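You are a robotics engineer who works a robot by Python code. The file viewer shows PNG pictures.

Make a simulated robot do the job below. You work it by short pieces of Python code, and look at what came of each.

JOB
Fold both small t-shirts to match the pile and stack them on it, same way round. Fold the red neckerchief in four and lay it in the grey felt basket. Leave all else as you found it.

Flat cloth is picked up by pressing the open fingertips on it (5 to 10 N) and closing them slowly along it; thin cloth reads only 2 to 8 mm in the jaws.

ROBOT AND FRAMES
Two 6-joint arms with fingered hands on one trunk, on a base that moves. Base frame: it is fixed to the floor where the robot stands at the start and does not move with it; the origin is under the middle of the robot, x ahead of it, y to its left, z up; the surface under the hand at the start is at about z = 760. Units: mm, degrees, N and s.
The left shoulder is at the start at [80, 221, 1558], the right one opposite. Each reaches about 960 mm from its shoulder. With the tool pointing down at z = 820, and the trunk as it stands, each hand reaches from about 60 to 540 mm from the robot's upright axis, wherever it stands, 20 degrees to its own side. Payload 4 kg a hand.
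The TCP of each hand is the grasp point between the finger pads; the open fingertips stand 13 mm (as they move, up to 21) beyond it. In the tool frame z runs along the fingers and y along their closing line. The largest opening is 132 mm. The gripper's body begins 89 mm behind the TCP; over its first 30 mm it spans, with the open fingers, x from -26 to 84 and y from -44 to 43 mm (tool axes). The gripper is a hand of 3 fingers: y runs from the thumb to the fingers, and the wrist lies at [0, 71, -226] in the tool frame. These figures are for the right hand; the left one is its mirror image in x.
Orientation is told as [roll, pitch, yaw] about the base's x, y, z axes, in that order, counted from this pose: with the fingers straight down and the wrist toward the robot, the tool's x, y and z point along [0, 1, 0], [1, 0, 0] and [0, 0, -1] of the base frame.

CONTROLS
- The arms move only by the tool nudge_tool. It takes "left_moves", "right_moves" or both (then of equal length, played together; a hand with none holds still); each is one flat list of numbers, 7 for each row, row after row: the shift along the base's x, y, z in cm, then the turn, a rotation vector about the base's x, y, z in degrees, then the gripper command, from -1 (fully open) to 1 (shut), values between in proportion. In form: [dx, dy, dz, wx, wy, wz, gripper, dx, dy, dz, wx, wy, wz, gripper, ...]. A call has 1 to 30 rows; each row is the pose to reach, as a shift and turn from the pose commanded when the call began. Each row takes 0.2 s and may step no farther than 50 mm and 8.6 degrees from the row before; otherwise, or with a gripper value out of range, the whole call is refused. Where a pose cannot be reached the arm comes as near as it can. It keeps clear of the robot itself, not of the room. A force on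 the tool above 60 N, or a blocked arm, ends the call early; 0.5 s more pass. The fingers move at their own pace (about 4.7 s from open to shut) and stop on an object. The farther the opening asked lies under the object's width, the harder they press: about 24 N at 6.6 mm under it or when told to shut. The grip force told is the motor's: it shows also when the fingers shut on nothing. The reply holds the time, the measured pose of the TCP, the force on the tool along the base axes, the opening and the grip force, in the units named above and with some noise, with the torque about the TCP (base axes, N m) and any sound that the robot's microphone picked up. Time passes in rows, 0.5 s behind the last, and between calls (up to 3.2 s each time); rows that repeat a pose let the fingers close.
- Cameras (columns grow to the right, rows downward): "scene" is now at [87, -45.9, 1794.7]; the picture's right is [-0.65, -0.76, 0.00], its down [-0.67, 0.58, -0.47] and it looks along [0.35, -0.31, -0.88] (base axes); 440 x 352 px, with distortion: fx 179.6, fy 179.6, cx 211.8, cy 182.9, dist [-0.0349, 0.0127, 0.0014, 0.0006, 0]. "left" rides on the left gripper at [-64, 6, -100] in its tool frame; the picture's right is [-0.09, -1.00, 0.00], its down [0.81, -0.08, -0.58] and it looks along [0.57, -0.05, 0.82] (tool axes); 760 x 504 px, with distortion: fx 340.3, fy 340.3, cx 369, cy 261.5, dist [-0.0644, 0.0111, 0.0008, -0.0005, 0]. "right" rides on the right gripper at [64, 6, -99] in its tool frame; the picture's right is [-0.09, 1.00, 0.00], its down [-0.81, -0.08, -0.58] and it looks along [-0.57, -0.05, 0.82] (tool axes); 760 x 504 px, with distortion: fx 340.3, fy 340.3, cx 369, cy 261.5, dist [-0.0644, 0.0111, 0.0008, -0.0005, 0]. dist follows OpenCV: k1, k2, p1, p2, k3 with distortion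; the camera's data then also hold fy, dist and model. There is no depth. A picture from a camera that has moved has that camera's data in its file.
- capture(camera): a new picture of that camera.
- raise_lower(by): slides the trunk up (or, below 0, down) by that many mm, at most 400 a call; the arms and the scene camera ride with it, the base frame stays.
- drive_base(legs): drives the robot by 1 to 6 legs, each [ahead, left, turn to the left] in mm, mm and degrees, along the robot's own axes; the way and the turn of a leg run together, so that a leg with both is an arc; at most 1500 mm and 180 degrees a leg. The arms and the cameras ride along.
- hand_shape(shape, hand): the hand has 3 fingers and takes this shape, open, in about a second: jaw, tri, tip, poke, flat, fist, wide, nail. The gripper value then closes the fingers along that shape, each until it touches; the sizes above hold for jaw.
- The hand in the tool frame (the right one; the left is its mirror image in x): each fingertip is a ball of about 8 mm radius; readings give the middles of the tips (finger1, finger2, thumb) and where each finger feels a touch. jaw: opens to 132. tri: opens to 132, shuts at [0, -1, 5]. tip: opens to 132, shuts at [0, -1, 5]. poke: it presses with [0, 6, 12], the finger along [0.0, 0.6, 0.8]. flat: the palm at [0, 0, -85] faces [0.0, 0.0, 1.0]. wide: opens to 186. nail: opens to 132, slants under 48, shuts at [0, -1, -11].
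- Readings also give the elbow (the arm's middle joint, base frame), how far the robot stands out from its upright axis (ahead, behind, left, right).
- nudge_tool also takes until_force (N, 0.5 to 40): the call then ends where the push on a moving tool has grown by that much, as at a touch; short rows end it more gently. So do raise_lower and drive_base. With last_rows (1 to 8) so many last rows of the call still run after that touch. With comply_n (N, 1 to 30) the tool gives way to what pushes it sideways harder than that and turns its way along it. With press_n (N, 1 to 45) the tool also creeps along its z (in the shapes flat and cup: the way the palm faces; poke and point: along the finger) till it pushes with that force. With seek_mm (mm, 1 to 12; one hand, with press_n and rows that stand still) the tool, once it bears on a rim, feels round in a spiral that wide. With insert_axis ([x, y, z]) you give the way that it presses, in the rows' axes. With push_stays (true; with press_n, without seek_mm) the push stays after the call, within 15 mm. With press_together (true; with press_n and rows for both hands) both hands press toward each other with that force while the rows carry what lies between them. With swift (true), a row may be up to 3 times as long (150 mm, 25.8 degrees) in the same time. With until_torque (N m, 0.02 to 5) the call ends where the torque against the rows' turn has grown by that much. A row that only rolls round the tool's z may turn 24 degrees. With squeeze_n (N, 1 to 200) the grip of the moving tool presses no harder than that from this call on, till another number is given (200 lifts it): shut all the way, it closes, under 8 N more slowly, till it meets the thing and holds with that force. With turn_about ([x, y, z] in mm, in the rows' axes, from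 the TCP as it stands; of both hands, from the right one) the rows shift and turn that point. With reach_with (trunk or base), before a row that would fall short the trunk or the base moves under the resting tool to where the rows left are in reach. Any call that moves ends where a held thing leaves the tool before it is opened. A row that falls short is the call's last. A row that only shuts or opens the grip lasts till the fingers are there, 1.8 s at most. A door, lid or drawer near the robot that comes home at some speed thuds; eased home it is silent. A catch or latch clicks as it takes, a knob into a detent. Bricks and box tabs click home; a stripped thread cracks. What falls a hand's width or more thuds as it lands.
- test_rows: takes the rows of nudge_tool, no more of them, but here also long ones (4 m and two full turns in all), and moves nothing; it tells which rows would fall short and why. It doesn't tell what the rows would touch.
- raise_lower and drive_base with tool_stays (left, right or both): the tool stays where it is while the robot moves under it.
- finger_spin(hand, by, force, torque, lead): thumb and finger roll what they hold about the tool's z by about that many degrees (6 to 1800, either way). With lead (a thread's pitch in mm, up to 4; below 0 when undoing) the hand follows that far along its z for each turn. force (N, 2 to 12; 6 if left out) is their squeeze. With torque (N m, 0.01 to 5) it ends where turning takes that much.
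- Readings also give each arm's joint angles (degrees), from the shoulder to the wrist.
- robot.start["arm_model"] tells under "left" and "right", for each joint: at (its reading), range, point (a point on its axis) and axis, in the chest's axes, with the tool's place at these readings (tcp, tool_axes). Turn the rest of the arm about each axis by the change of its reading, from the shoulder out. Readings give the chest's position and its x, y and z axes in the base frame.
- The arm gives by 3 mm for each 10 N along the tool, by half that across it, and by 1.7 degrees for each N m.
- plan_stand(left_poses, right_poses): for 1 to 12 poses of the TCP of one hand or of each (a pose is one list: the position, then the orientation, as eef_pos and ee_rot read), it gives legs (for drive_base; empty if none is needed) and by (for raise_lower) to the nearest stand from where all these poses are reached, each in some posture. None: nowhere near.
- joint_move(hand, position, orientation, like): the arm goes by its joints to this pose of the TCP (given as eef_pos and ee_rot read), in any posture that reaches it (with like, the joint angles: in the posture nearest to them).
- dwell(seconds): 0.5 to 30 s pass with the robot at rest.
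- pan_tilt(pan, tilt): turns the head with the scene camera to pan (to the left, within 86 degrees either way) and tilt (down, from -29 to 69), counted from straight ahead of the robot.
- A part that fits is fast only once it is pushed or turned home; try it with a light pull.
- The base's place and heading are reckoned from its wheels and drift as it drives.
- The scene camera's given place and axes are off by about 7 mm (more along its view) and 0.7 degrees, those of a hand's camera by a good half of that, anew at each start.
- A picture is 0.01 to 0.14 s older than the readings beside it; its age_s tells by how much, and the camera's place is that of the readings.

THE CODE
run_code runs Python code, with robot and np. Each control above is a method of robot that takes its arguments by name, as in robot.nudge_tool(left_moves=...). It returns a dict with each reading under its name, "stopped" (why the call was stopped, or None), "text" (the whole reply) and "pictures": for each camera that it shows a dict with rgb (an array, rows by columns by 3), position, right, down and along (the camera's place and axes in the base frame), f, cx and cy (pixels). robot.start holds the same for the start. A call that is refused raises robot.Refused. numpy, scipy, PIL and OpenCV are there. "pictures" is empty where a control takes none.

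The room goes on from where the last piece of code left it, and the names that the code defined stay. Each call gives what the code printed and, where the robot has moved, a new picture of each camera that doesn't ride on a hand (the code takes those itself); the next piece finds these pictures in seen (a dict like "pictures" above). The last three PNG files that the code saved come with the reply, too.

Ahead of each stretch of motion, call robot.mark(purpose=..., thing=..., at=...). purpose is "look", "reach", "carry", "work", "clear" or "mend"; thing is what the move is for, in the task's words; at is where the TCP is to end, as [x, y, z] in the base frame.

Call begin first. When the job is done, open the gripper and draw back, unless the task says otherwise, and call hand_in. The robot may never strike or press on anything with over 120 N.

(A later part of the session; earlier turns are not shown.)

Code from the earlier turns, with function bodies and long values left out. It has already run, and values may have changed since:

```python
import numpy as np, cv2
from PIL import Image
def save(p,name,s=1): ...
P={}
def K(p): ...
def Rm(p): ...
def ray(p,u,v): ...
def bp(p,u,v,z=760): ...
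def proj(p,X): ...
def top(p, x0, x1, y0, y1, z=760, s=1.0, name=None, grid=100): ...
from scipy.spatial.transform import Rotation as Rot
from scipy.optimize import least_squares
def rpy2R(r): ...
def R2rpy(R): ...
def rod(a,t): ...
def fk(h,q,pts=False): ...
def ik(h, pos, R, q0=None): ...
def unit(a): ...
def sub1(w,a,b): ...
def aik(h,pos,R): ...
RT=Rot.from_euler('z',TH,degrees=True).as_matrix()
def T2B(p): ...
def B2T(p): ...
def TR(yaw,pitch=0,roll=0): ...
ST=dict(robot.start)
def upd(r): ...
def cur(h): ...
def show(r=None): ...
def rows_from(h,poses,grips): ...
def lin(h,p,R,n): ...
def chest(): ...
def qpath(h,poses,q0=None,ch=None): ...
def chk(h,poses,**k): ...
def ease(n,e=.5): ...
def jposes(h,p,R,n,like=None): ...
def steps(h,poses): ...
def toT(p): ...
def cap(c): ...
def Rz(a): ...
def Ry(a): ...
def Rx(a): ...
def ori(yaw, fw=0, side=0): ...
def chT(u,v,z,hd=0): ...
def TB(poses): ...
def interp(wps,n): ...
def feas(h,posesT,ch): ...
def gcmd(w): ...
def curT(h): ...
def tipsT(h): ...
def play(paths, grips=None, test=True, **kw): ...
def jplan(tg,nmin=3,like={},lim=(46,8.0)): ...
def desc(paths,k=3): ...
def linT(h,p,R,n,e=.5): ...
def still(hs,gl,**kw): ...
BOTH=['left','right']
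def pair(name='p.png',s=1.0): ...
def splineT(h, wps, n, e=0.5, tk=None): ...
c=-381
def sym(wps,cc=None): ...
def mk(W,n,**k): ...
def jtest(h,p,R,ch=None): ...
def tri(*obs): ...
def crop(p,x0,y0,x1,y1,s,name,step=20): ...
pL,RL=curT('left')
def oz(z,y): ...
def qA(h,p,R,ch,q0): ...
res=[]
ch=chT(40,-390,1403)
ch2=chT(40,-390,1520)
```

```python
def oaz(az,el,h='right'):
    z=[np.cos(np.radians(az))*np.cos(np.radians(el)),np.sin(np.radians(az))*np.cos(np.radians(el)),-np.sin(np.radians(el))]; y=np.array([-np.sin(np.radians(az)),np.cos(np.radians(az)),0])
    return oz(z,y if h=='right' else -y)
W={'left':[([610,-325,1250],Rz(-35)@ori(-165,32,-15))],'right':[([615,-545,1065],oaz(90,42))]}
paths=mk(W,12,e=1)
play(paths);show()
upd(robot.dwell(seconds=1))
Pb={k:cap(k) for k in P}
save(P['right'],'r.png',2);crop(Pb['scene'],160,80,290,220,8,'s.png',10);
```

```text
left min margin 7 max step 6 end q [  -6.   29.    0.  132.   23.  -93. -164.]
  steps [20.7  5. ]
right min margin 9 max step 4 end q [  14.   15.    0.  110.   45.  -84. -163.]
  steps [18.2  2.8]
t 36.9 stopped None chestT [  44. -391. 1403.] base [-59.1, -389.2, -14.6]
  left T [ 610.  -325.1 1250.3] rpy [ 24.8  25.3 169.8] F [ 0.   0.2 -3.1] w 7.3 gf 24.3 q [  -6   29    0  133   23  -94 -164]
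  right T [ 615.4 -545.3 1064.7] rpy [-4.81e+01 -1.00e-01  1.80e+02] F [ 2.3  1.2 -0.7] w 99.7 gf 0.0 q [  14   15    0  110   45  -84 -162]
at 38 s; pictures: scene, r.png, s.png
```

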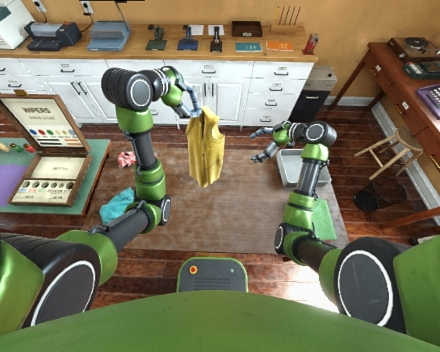

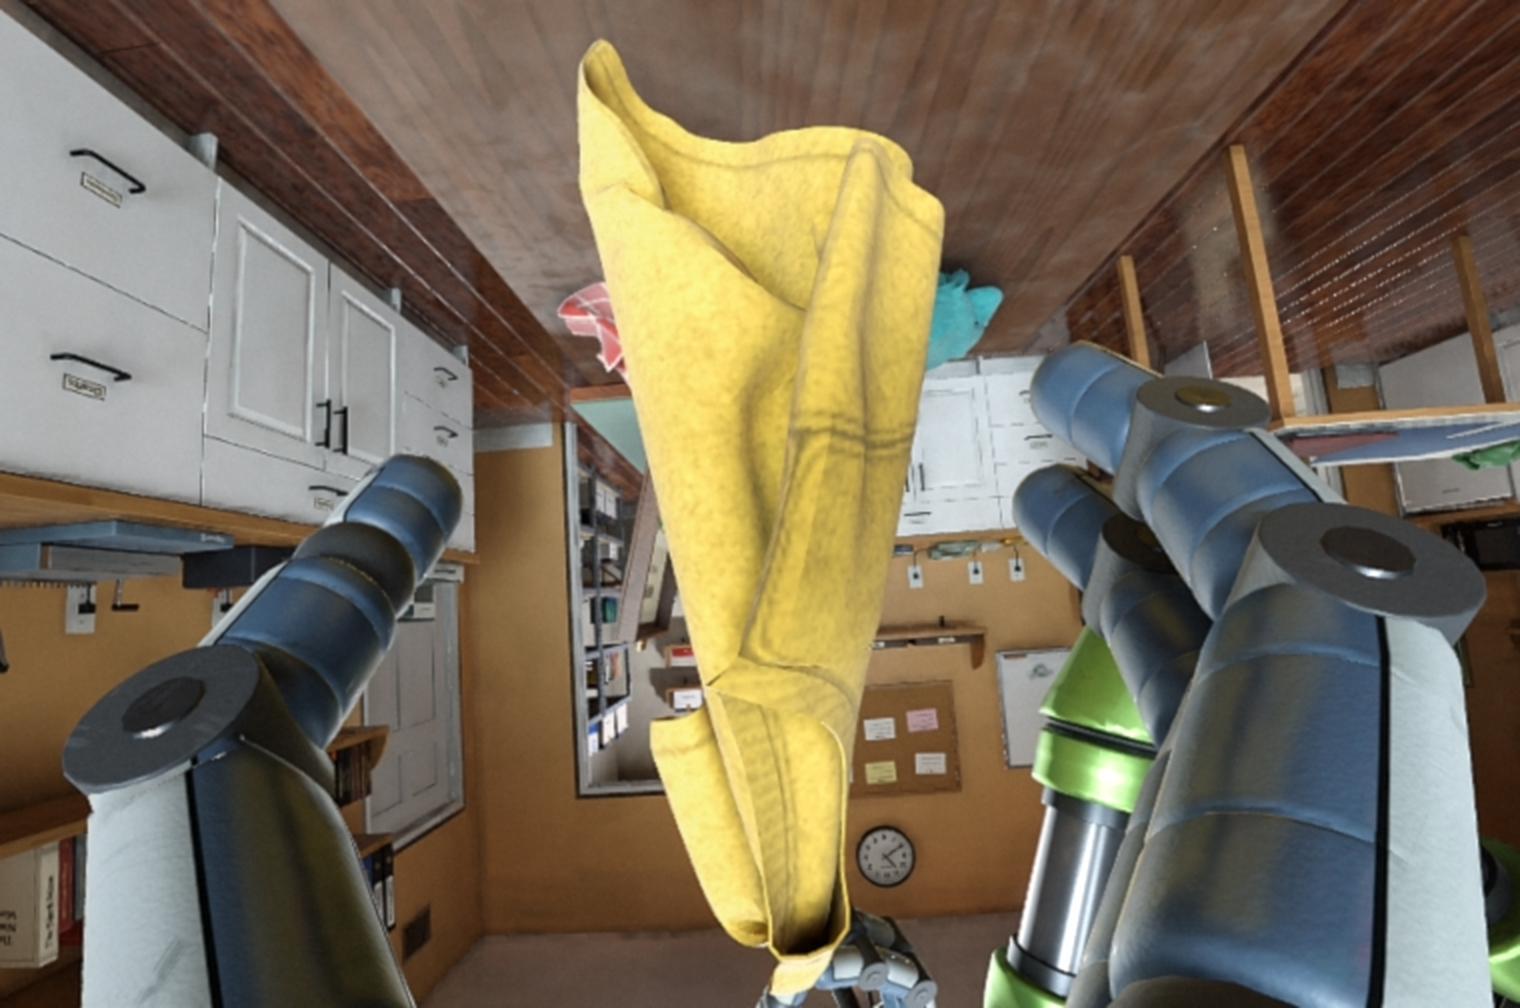

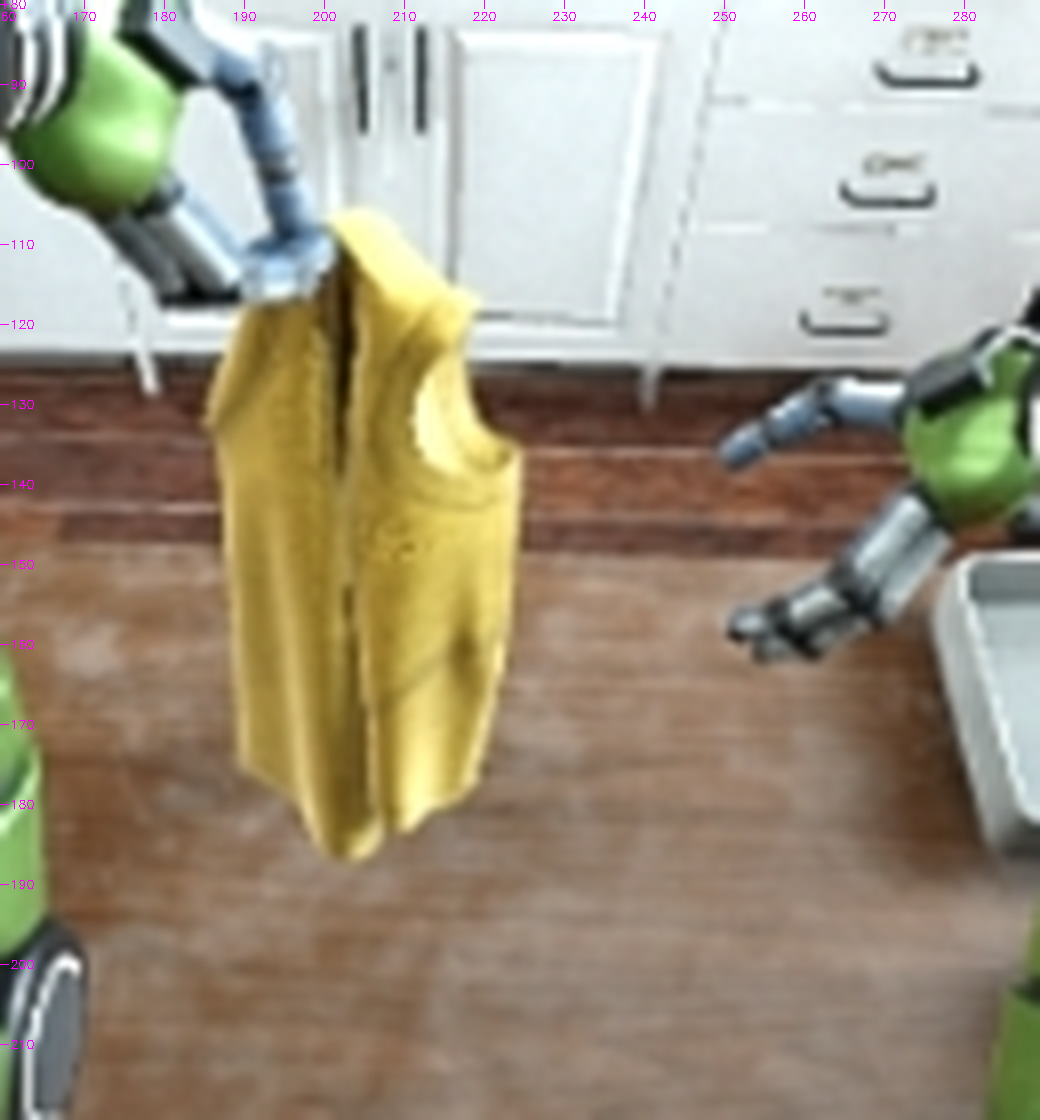

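```python
ps_=Pb['scene'];pr=Pb['right']
X=np.vstack([tipsT('right'),tipsT('left').mean(0)]);print(X.round(),proj(ps_,X).round(1))
obs=np.array([[256,159.7],[252.5,157.3],[251.5,135.5],[197.3,111.8]])
def corr(p,x):
    q=dict(p); R=Rm(p); Rn=Rot.from_rotvec(np.radians(x[:3])).as_matrix()@R
    q['right'],q['down'],q['along']=Rn; q['position']=np.array(p['position'])+R.T@x[3:6]; return q
CAL=[(ps_,X,obs)]
def calib():
    f=lambda x:np.r_[np.concatenate([(proj(corr(p,x),X)-o).ravel()/.6 for p,X,o in CAL]),x[:3]/.5,x[3:]/5]
    s=least_squares(f,np.zeros(6));return s.x,s.fun[:-6]*.6
XS,res_=calib();print(XS.round(2),res_.round(1))
pc=corr(ps_,XS)
print('collar R',tri((pr,353,341),(pc,224,135.5)))
print('sleeve tip',tri((pr,432,70),(pc,219,177)))
for nm,uv in [('edge',(396,215)),('mid',(425,219)),('inner',(456,222))]:
    d=unit(ray(pr,*uv))
    print(nm,[(t,(pr['position']+d*t).round().astype(int).tolist(),proj(pc,(pr['position']+d*t)[None])[0].round(1).tolist()) for t in (220,240,260,280,300,320)])
```

```text
[[ 557. -549. 1052.]
 [ 558. -533. 1071.]
 [ 675. -542. 1062.]
 [ 609. -326. 1247.]] [[251.9 159.7]
 [248.8 156.9]
 [247.9 135.7]
 [191.8 110.7]]
[ 0.03  0.65  0.08 -8.05 -0.64 -4.44] [-0.1  0.2  0.3 -0.2  0.3  0.4 -0.7 -0.4]
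collar R (array([ 636.5, -421.2, 1108.3]), [1.7, 1.7])
sleeve tip (array([ 562.5, -406.9,  900.3]), [2.5, 2.5])
edge [(220, [602, -450, 1029], [230.1, 154.4]), (240, [601, -431, 1024], [225.5, 155.2]), (260, [600, -411, 1019], [220.9, 156.1]), (280, [599, -392, 1014], [216.3, 156.9]), (300, [599, -372, 1010], [211.8, 157.7]), (320, [598, -353, 1005], [207.4, 158.5])]
mid [(220, [584, -450, 1033], [230.5, 157.3]), (240, [581, -431, 1029], [225.8, 158.4]), (260, [579, -412, 1024], [221.1, 159.5]), (280, [576, -392, 1020], [216.5, 160.6]), (300, [574, -373, 1015], [211.9, 161.6]), (320, [572, -354, 1011], [207.3, 162.7])]
inner [(220, [565, -453, 1037], [231.3, 160.5]), (240, [561, -433, 1033], [226.6, 161.9]), (260, [557, -414, 1029], [221.9, 163.3]), (280, [553, -395, 1025], [217.2, 164.6]), (300, [548, -376, 1021], [212.6, 166.0]), (320, [544, -357, 1017], [207.9, 167.4])]
at 38 s; pictures: none, as the robot has not moved
```

```python
Rg=oaz(97,42); print(jtest('right',[586,-400,1032],Rg))
g=np.array([586,-400,1032.])
paths=mk({'right':[(g-Rg[:,2]*50+[3,0,-12],Rg),(g,Rg)]},9,e=.8)
play(paths,{'right':gcmd(52)});show()
Pb={k:cap(k) for k in P}
save(P['right'],'r.png',2);crop(Pb['scene'],160,80,290,220,8,'s.png',10);
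```

```text
[([-5, 10, 0, 110, 38, -74, -158], 14), ([-5, 10, 0, 110, -142, 74, 22], 22)]
right min margin 9 max step 3 end q [  -5.   10.    0.  110.   38.  -74. -158.]
  steps [23.2  1.7]
t 40.7 stopped None chestT [  43. -390. 1403.] base [-59.1, -389.2, -14.6]
  left T [ 610.1 -324.6 1250.1] rpy [ 24.9  25.3 169.8] F [-0.2  0.3 -2.9] w 7.3 gf 23.7 q [  -6   29    0  133   23  -94 -164]
  right T [ 585.5 -399.8 1031.7] rpy [-4.790e+01  1.000e-01 -1.729e+02] F [ 2.2  1.  -0.4] w 51.8 gf 0.0 q [  -5   10    0  111   38  -74 -158]
at 41 s; pictures: scene, r.png, s.png
```

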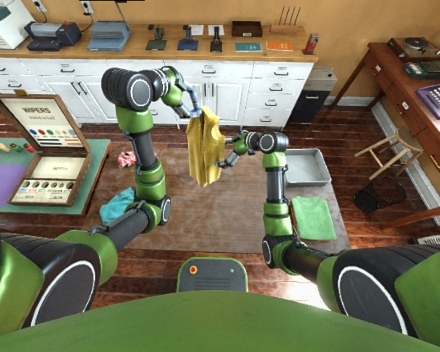

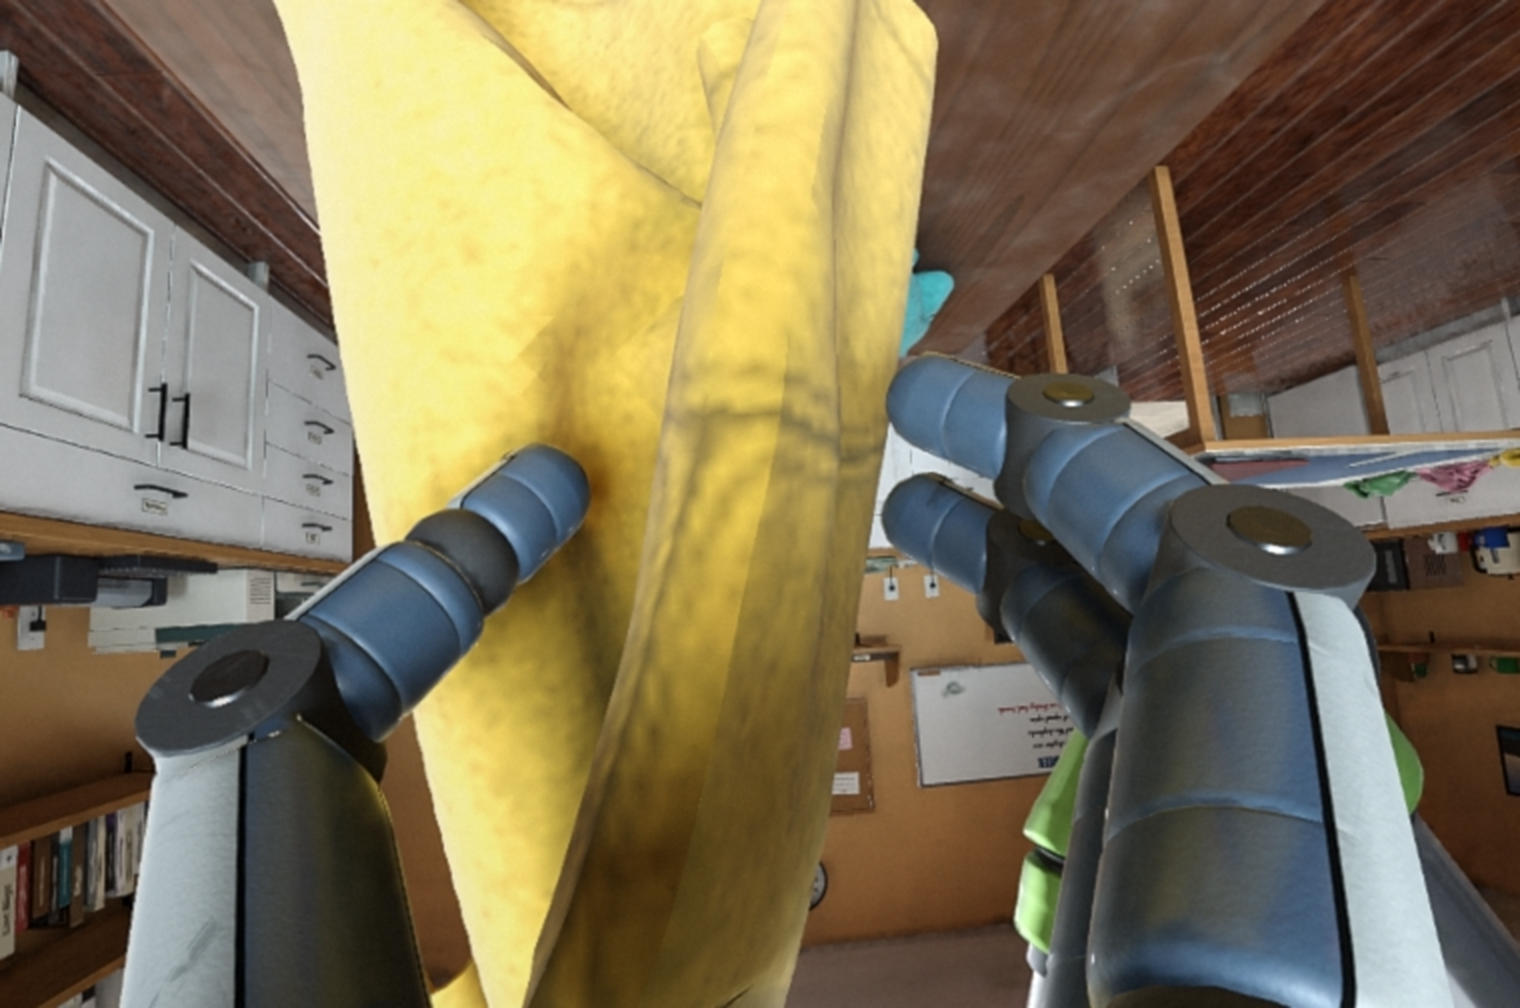

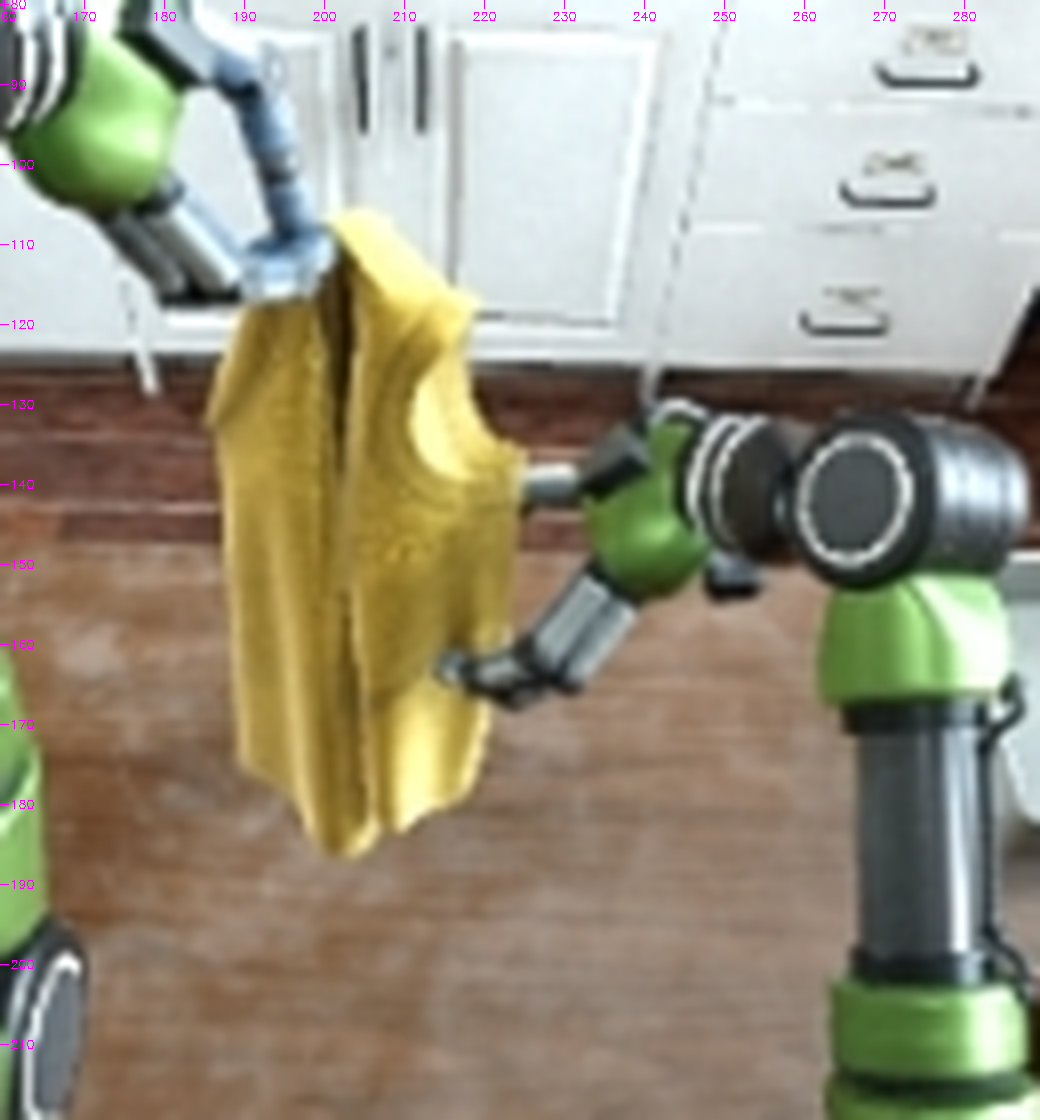

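```python
Xe,e=tri((pr,396,215),(Pb['right'],333,208));pT,RR=curT('right');print(Xe,e,(RR.T@(Xe-pT)).round())
still(['right'],[1]*3);show();print(ST['right_fingertips'])
pair('b.png')
```

```text
[ 598.5 -374.2 1009.3] [0.8, 0.8] [  1. -16.  33.]
t 43.8 stopped None chestT [  43. -390. 1403.] base [-59.1, -389.2, -14.6]
  left T [ 610.1 -324.6 1250.1] rpy [ 24.9  25.3 169.8] F [ 0.2  0.1 -3. ] w 7.3 gf 24.0 q [  -6   29    0  133   23  -94 -164]
  right T [ 585.7 -399.8 1031.7] rpy [-4.790e+01  1.000e-01 -1.729e+02] F [ 2.4  0.6 -0.4] w 0.0 gf 24.4 q [  -5   10    0  111   38  -74 -158]
[[11.7, 5.3, 6.0], [-12.1, 5.6, 5.7], [0.5, -5.7, 5.0]]
at 44 s; pictures: scene, b.png
```

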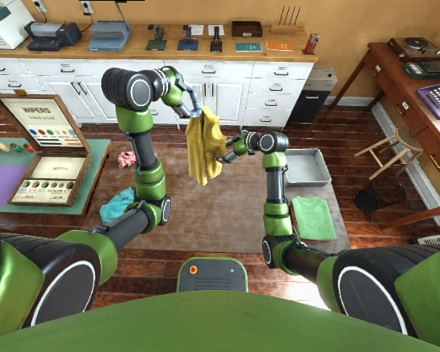

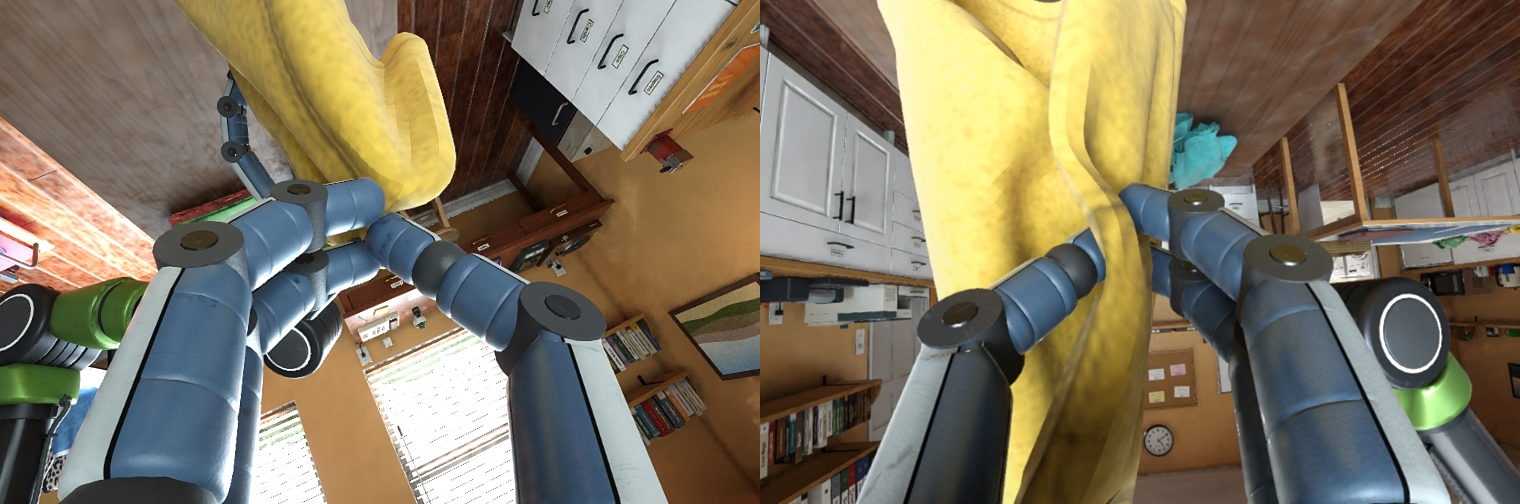

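```python
pl0,Rl0=curT('left');pr0,Rr0=curT('right')
pl1=np.array([735,c+116,1215.]);d0=pr0-pl0;d1=np.array([0,-232,0.])
WL=[];WR=[]
def slerpR(A,B,s): return Rot.from_rotvec(Rot.from_matrix(B@A.T).as_rotvec()*s).as_matrix()@A
for s in [.25,.5,.75,1]:
    pl=pl0+(pl1-pl0)*s; d=unit(unit(d0)*(1-s)+unit(d1)*s)*231
    WL.append((pl,slerpR(Rl0,ori(-165,35),s)));WR.append((pl+d,slerpR(Rr0,ori(165,35),s)))
paths=mk({'left':WL,'right':WR},16,e=.8,tk=[0,1,2,3,4])
play(paths);show();print(ST['right_fingertips'])
pair('b.png');save(cap('scene'),'s.png',3)
```

```text
left min margin 8 max step 4 end q [ -15.   30.    0.  115.  -25.  -75. -157.]
  steps [12.4  3.4]
right min margin 14 max step 6 end q [ -17.   31.    0.  115.  -27.  -75. -156.]
  steps [26.7  5.3]
t 48.8 stopped None chestT [  44. -390. 1403.] base [-59.1, -389.2, -14.6]
  left T [ 734.4 -265.4 1214.9] rpy [  10.3   33.6 -161.8] F [-0.7 -0.8 -1.8] w 7.3 gf 24.0 q [ -15   30    0  116  -25  -75 -157]
  right T [ 734.8 -495.5 1215.2] rpy [-10.5  33.7 161.8] F [-2.  -2.6 -1.1] w 0.0 gf 23.9 q [ -17   30    0  116  -27  -75 -156]
[[11.7, 5.3, 6.0], [-12.1, 5.6, 5.7], [0.7, -5.8, 3.7]]
at 50 s; pictures: scene, b.png, s.png
```

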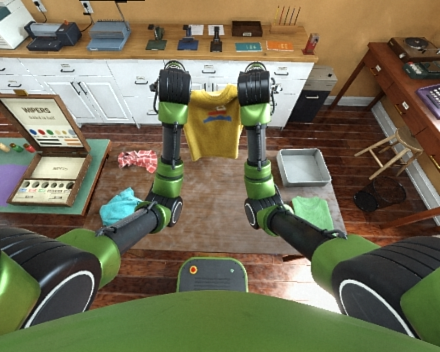

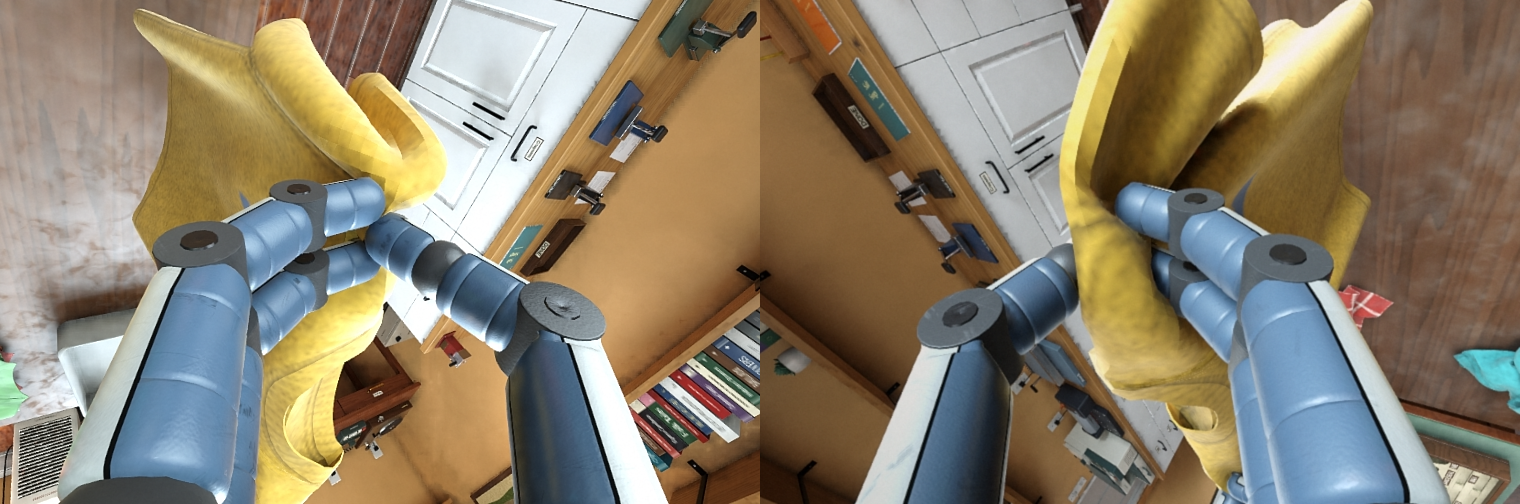

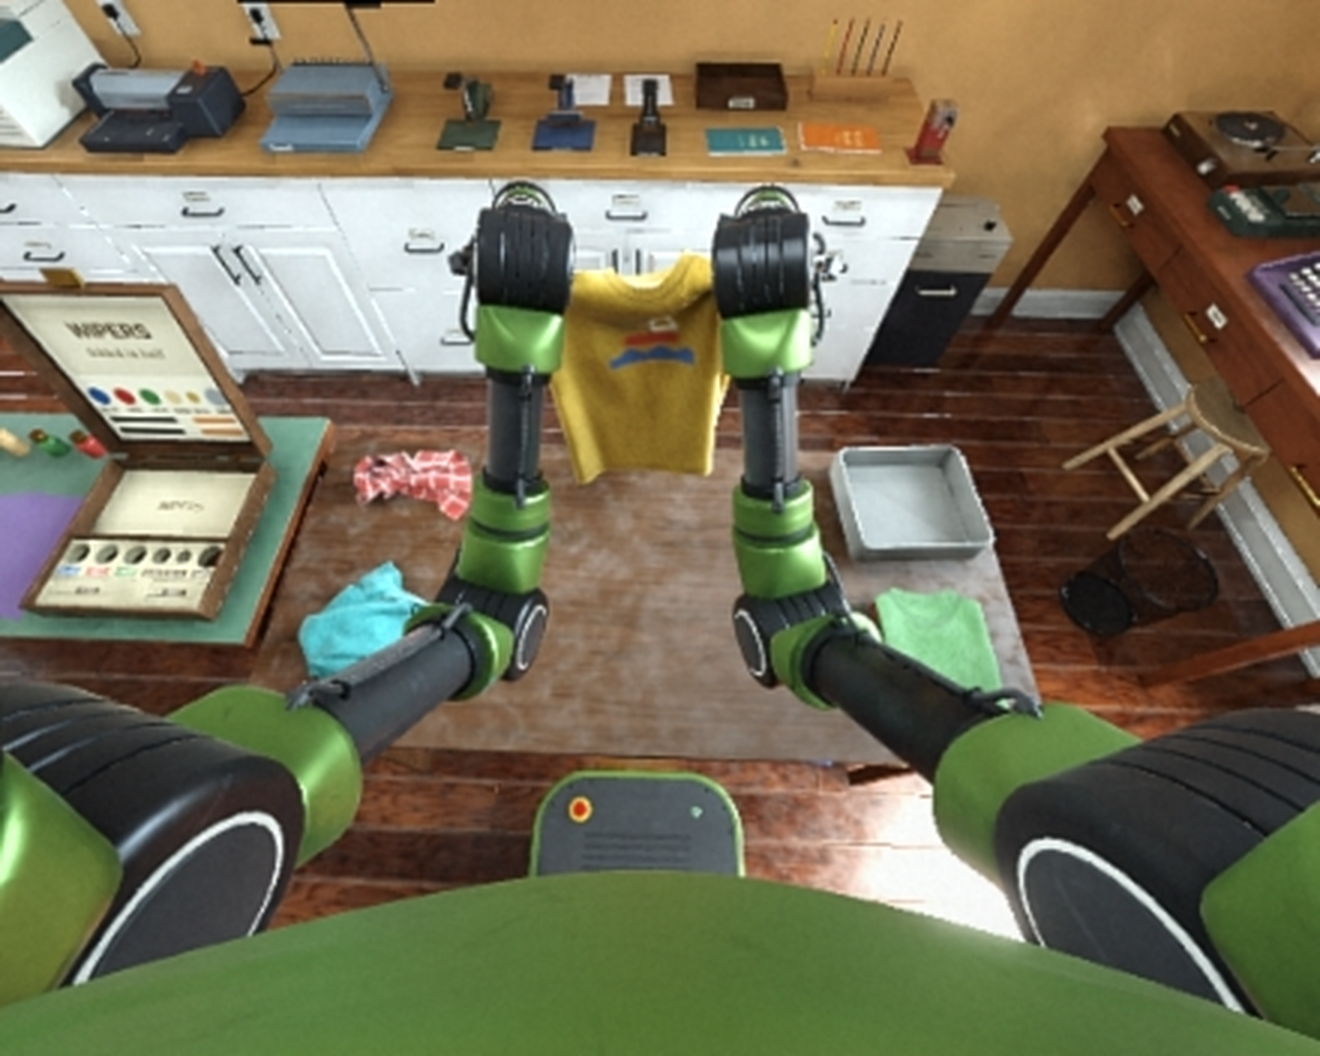

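```python
def capS(): 
    p=corr(cap('scene'),XS); P['scene']=p; return p
pair('b.png');pc=capS()
print('hemL',tri((P['left'],135,12),(pc,194,161),(P['right'],612,203)))
print('hemR',tri((P['left'],133,218),(pc,236.5,157.5)))
crop(pc,160,70,270,180,9,'s.png',10);
```

```text
hemL (array([ 702.8, -270.4,  828.5]), [4.8, 3.7, 7.1])
hemR (array([ 703.6, -496.9,  858.7]), [6.2, 6.2])
at 50 s; pictures: b.png, s.png
```

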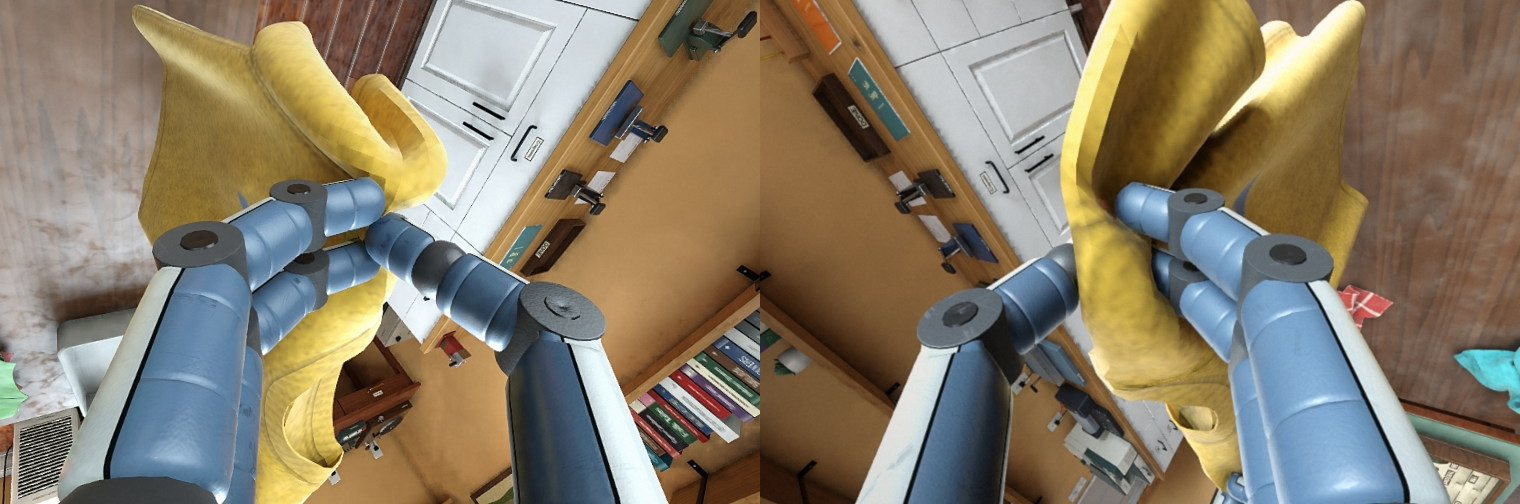

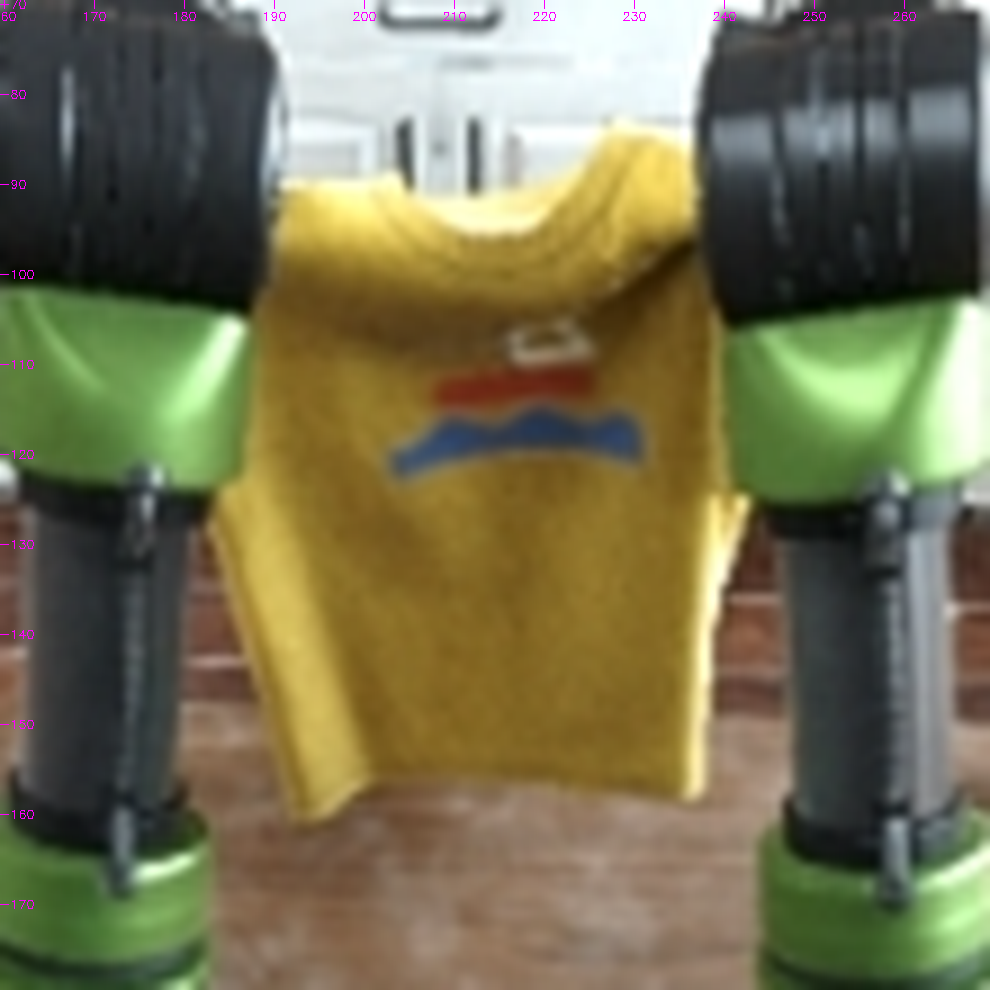

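```python
a=top(P['left'],550,900,-650,-100,z=825,s=1.5,grid=50);b=top(P['right'],550,900,-650,-100,z=825,s=1.5,grid=50);d=top(pc,550,900,-650,-100,z=825,s=1.5,grid=50)
Image.fromarray(np.vstack([np.hstack([a,b]),np.hstack([d,d*0])])).save('t.png')
```

```text
at 50 s; pictures: t.png
```

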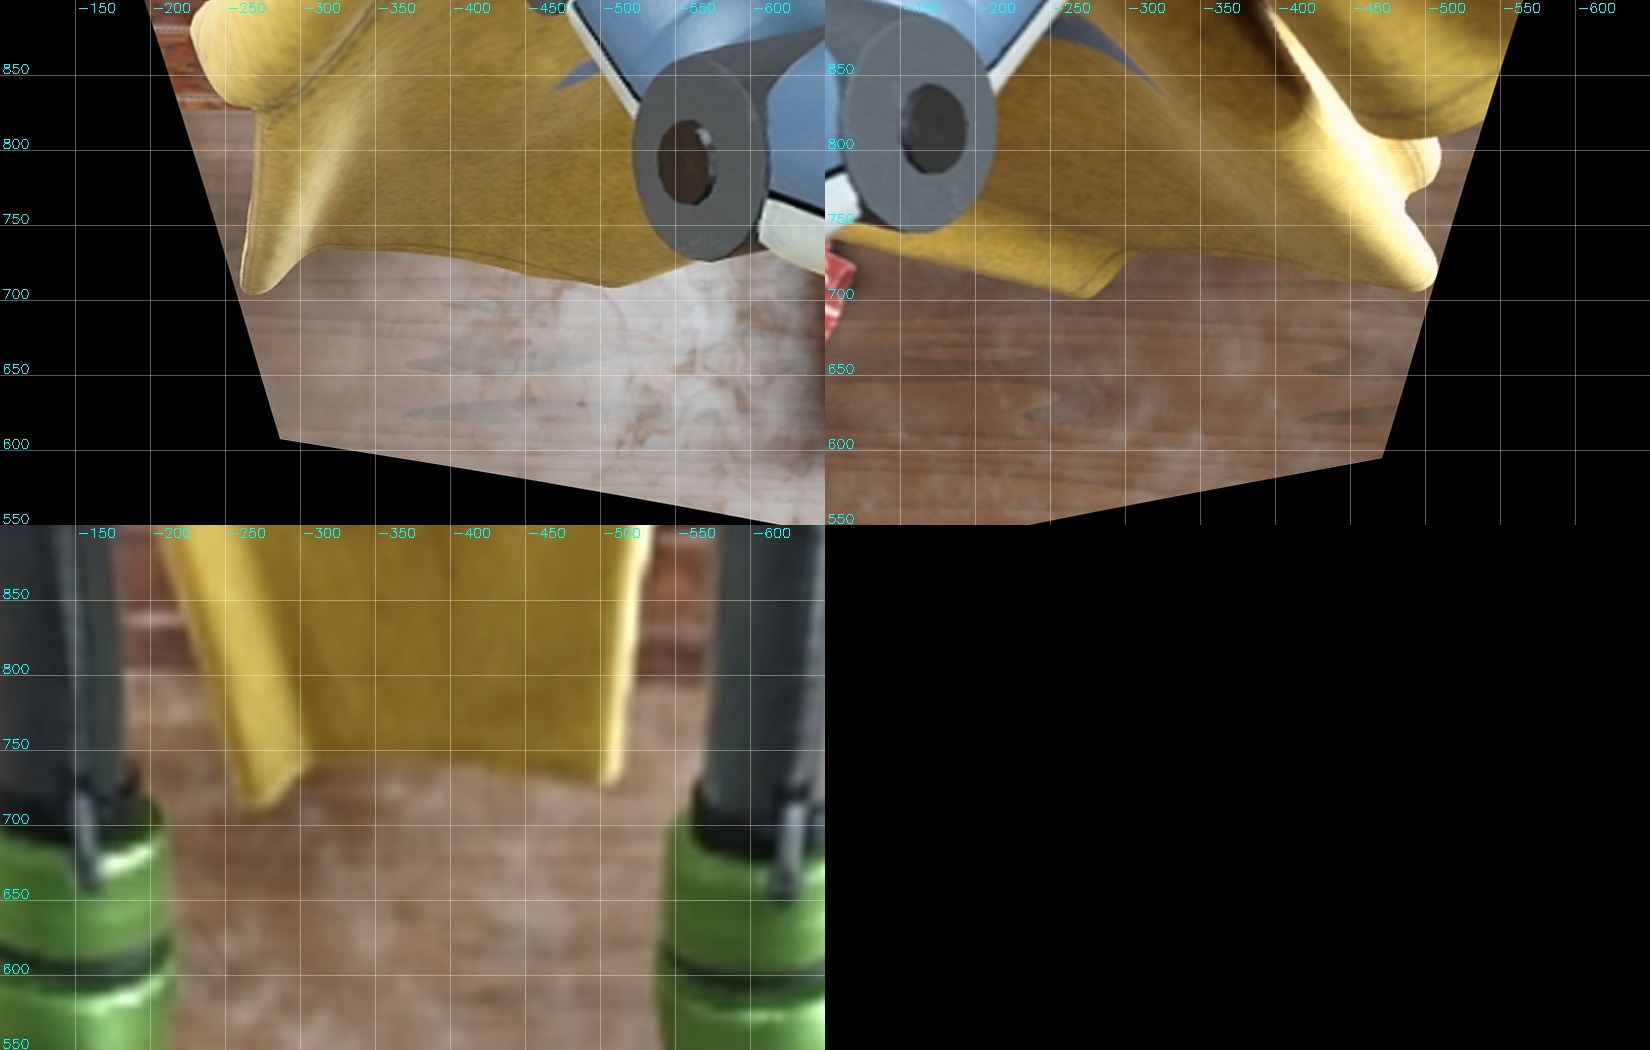

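```python
robot.mark(purpose='work',thing='yellow t-shirt: lay it face down',at=T2B([338,c-118,788]).tolist())
paths=mk(sym([([770,117,1180],(165,38)),([742,117,1135],(165,35)),([540,118,937],(162,26)),([405,119,822],(160,20)),([338,119,788],(160,18))]),26,e=.5)
play(paths);show()
pair('b.png');pc=capS();top(pc,200,900,-800,50,s=1.5,name='t.png');
```

```text
left min margin 16 max step 5 end q [-54. -35.   0. 116. -58. -67. -86.]
  steps [31.4  1.6]
right min margin 18 max step 4 end q [-57. -33.   0. 115. -58. -71. -85.]
  steps [31.3  1.6]
t 57.1 stopped None chestT [  40. -390. 1403.] base [-59.1, -389.2, -14.6]
  left T [ 337.6 -262.3  787.4] rpy [   6.2   16.7 -159.2] F [-0.1 -0.7 -0.8] w 7.3 gf 24.4 q [-54 -35   0 116 -58 -67 -86]
  right T [ 337.9 -500.1  788.2] rpy [ -6.   16.8 159.3] F [-0.6 -1.1 -0.2] w 0.0 gf 23.6 q [-58 -33   0 115 -58 -72 -86]
at 57 s; pictures: scene, b.png, t.png
```

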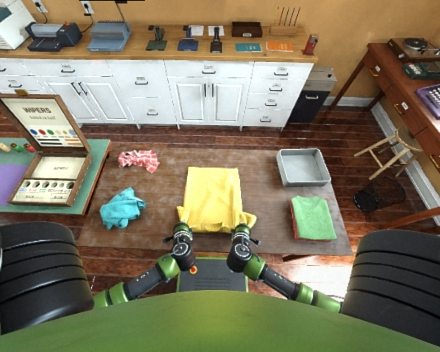

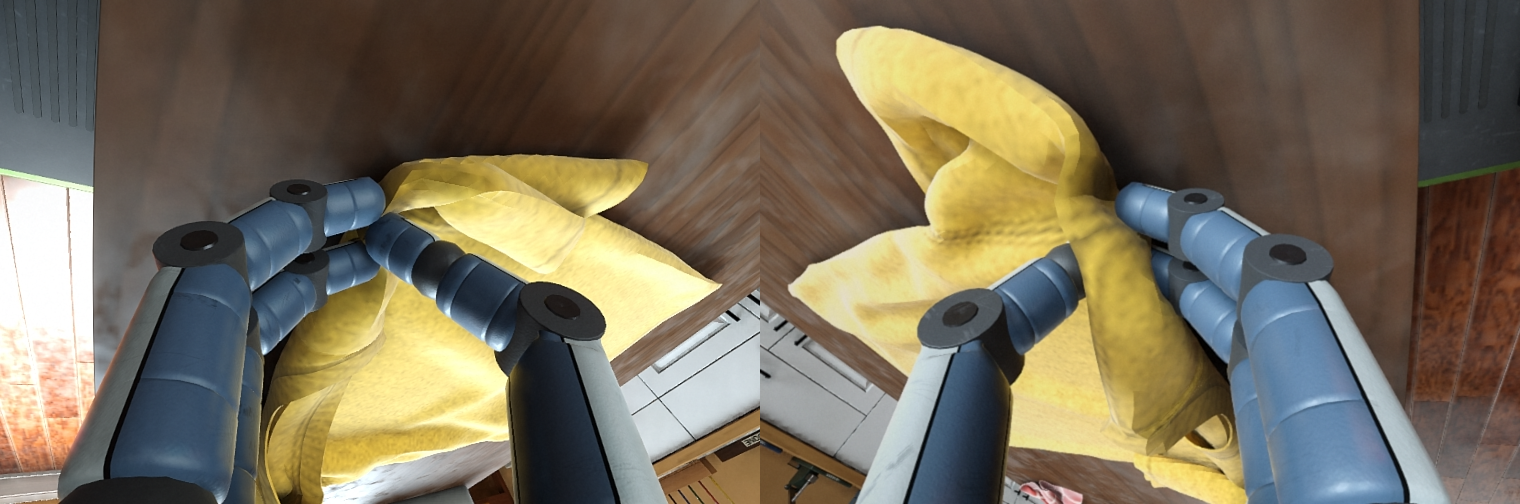

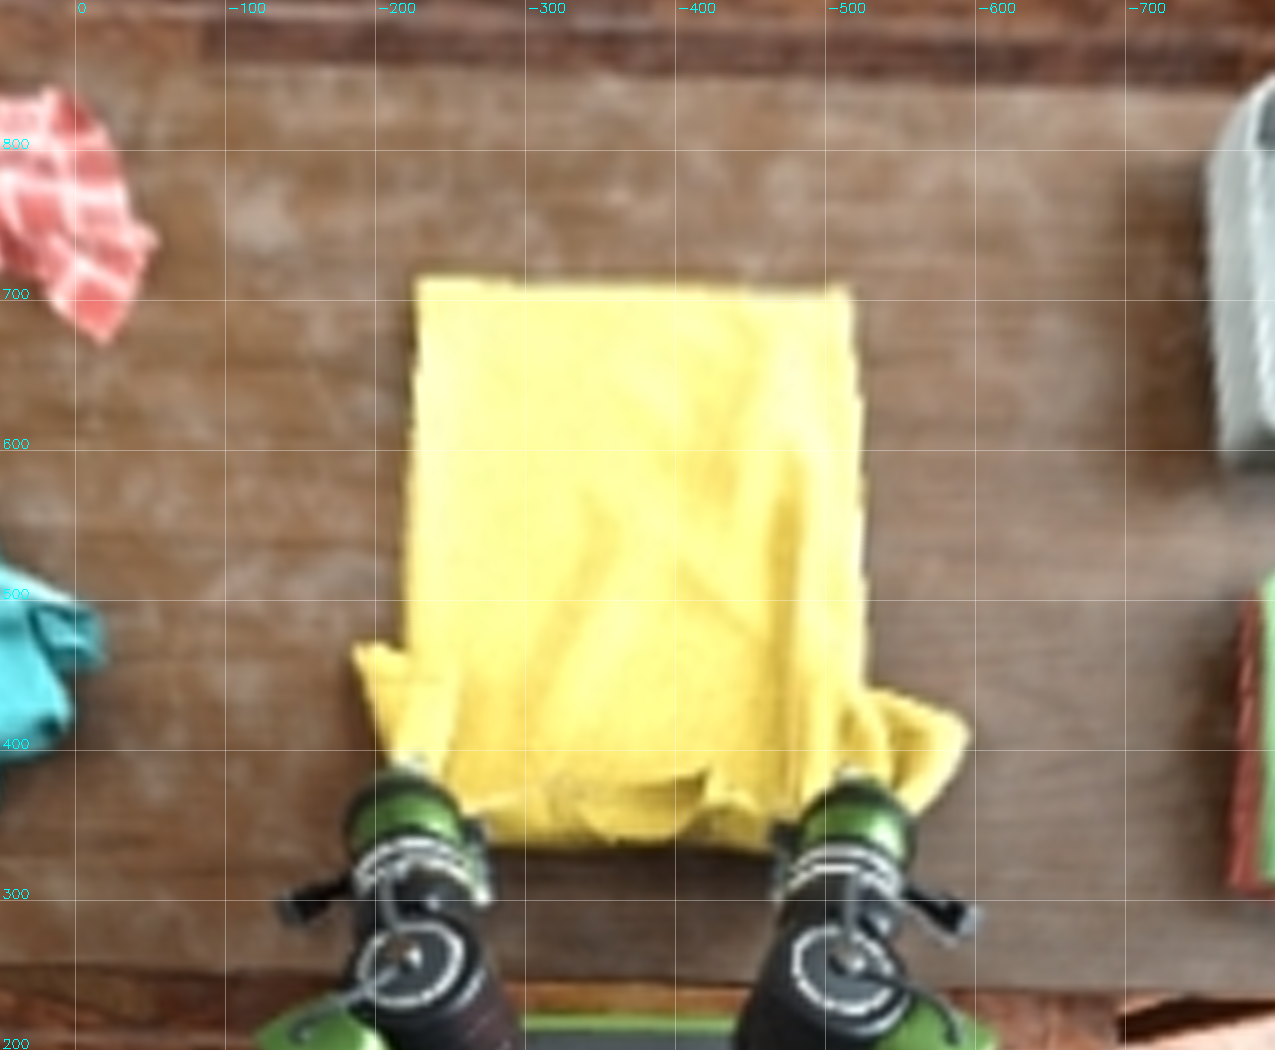

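```python
robot.mark(purpose='clear',thing='yellow t-shirt',at=T2B([300,c-170,900]).tolist())
paths=mk(sym([([334,121,785],(162,8)),([328,120,783],(165,0)),([300,108,783],(168,-3)),([272,104,790],(168,-3))]),12,tk=[0,3,6,9,12],e=.2)
play(paths,{h:gcmd(50) for h in BOTH});show()
pair('b.png');pc=capS();top(pc,200,900,-800,50,s=1.5,name='t.png');
```

```text
left min margin 25 max step 6 end q [ -51.  -35.    0.  122.  -35.  -73. -111.]
  steps [13.   3.4]
right min margin 26 max step 5 end q [ -55.  -33.    0.  121.  -35.  -75. -108.]
  steps [13.   3.4]
t 60.1 stopped None chestT [  40. -390. 1403.] base [-59.1, -389.2, -14.6]
  left T [ 272.4 -276.6  790.4] rpy [  -0.5   -2.4 -167.5] F [0.4 0.5 0.4] w 50.2 gf 0.2 q [ -53  -35    0  122  -36  -73 -109]
  right T [ 272.2 -484.8  789.9] rpy [  0.6  -2.7 167.9] F [0.4 0.3 0. ] w 49.5 gf 0.0 q [ -56  -33    0  121  -36  -76 -107]
at 60 s; pictures: scene, b.png, t.png
```

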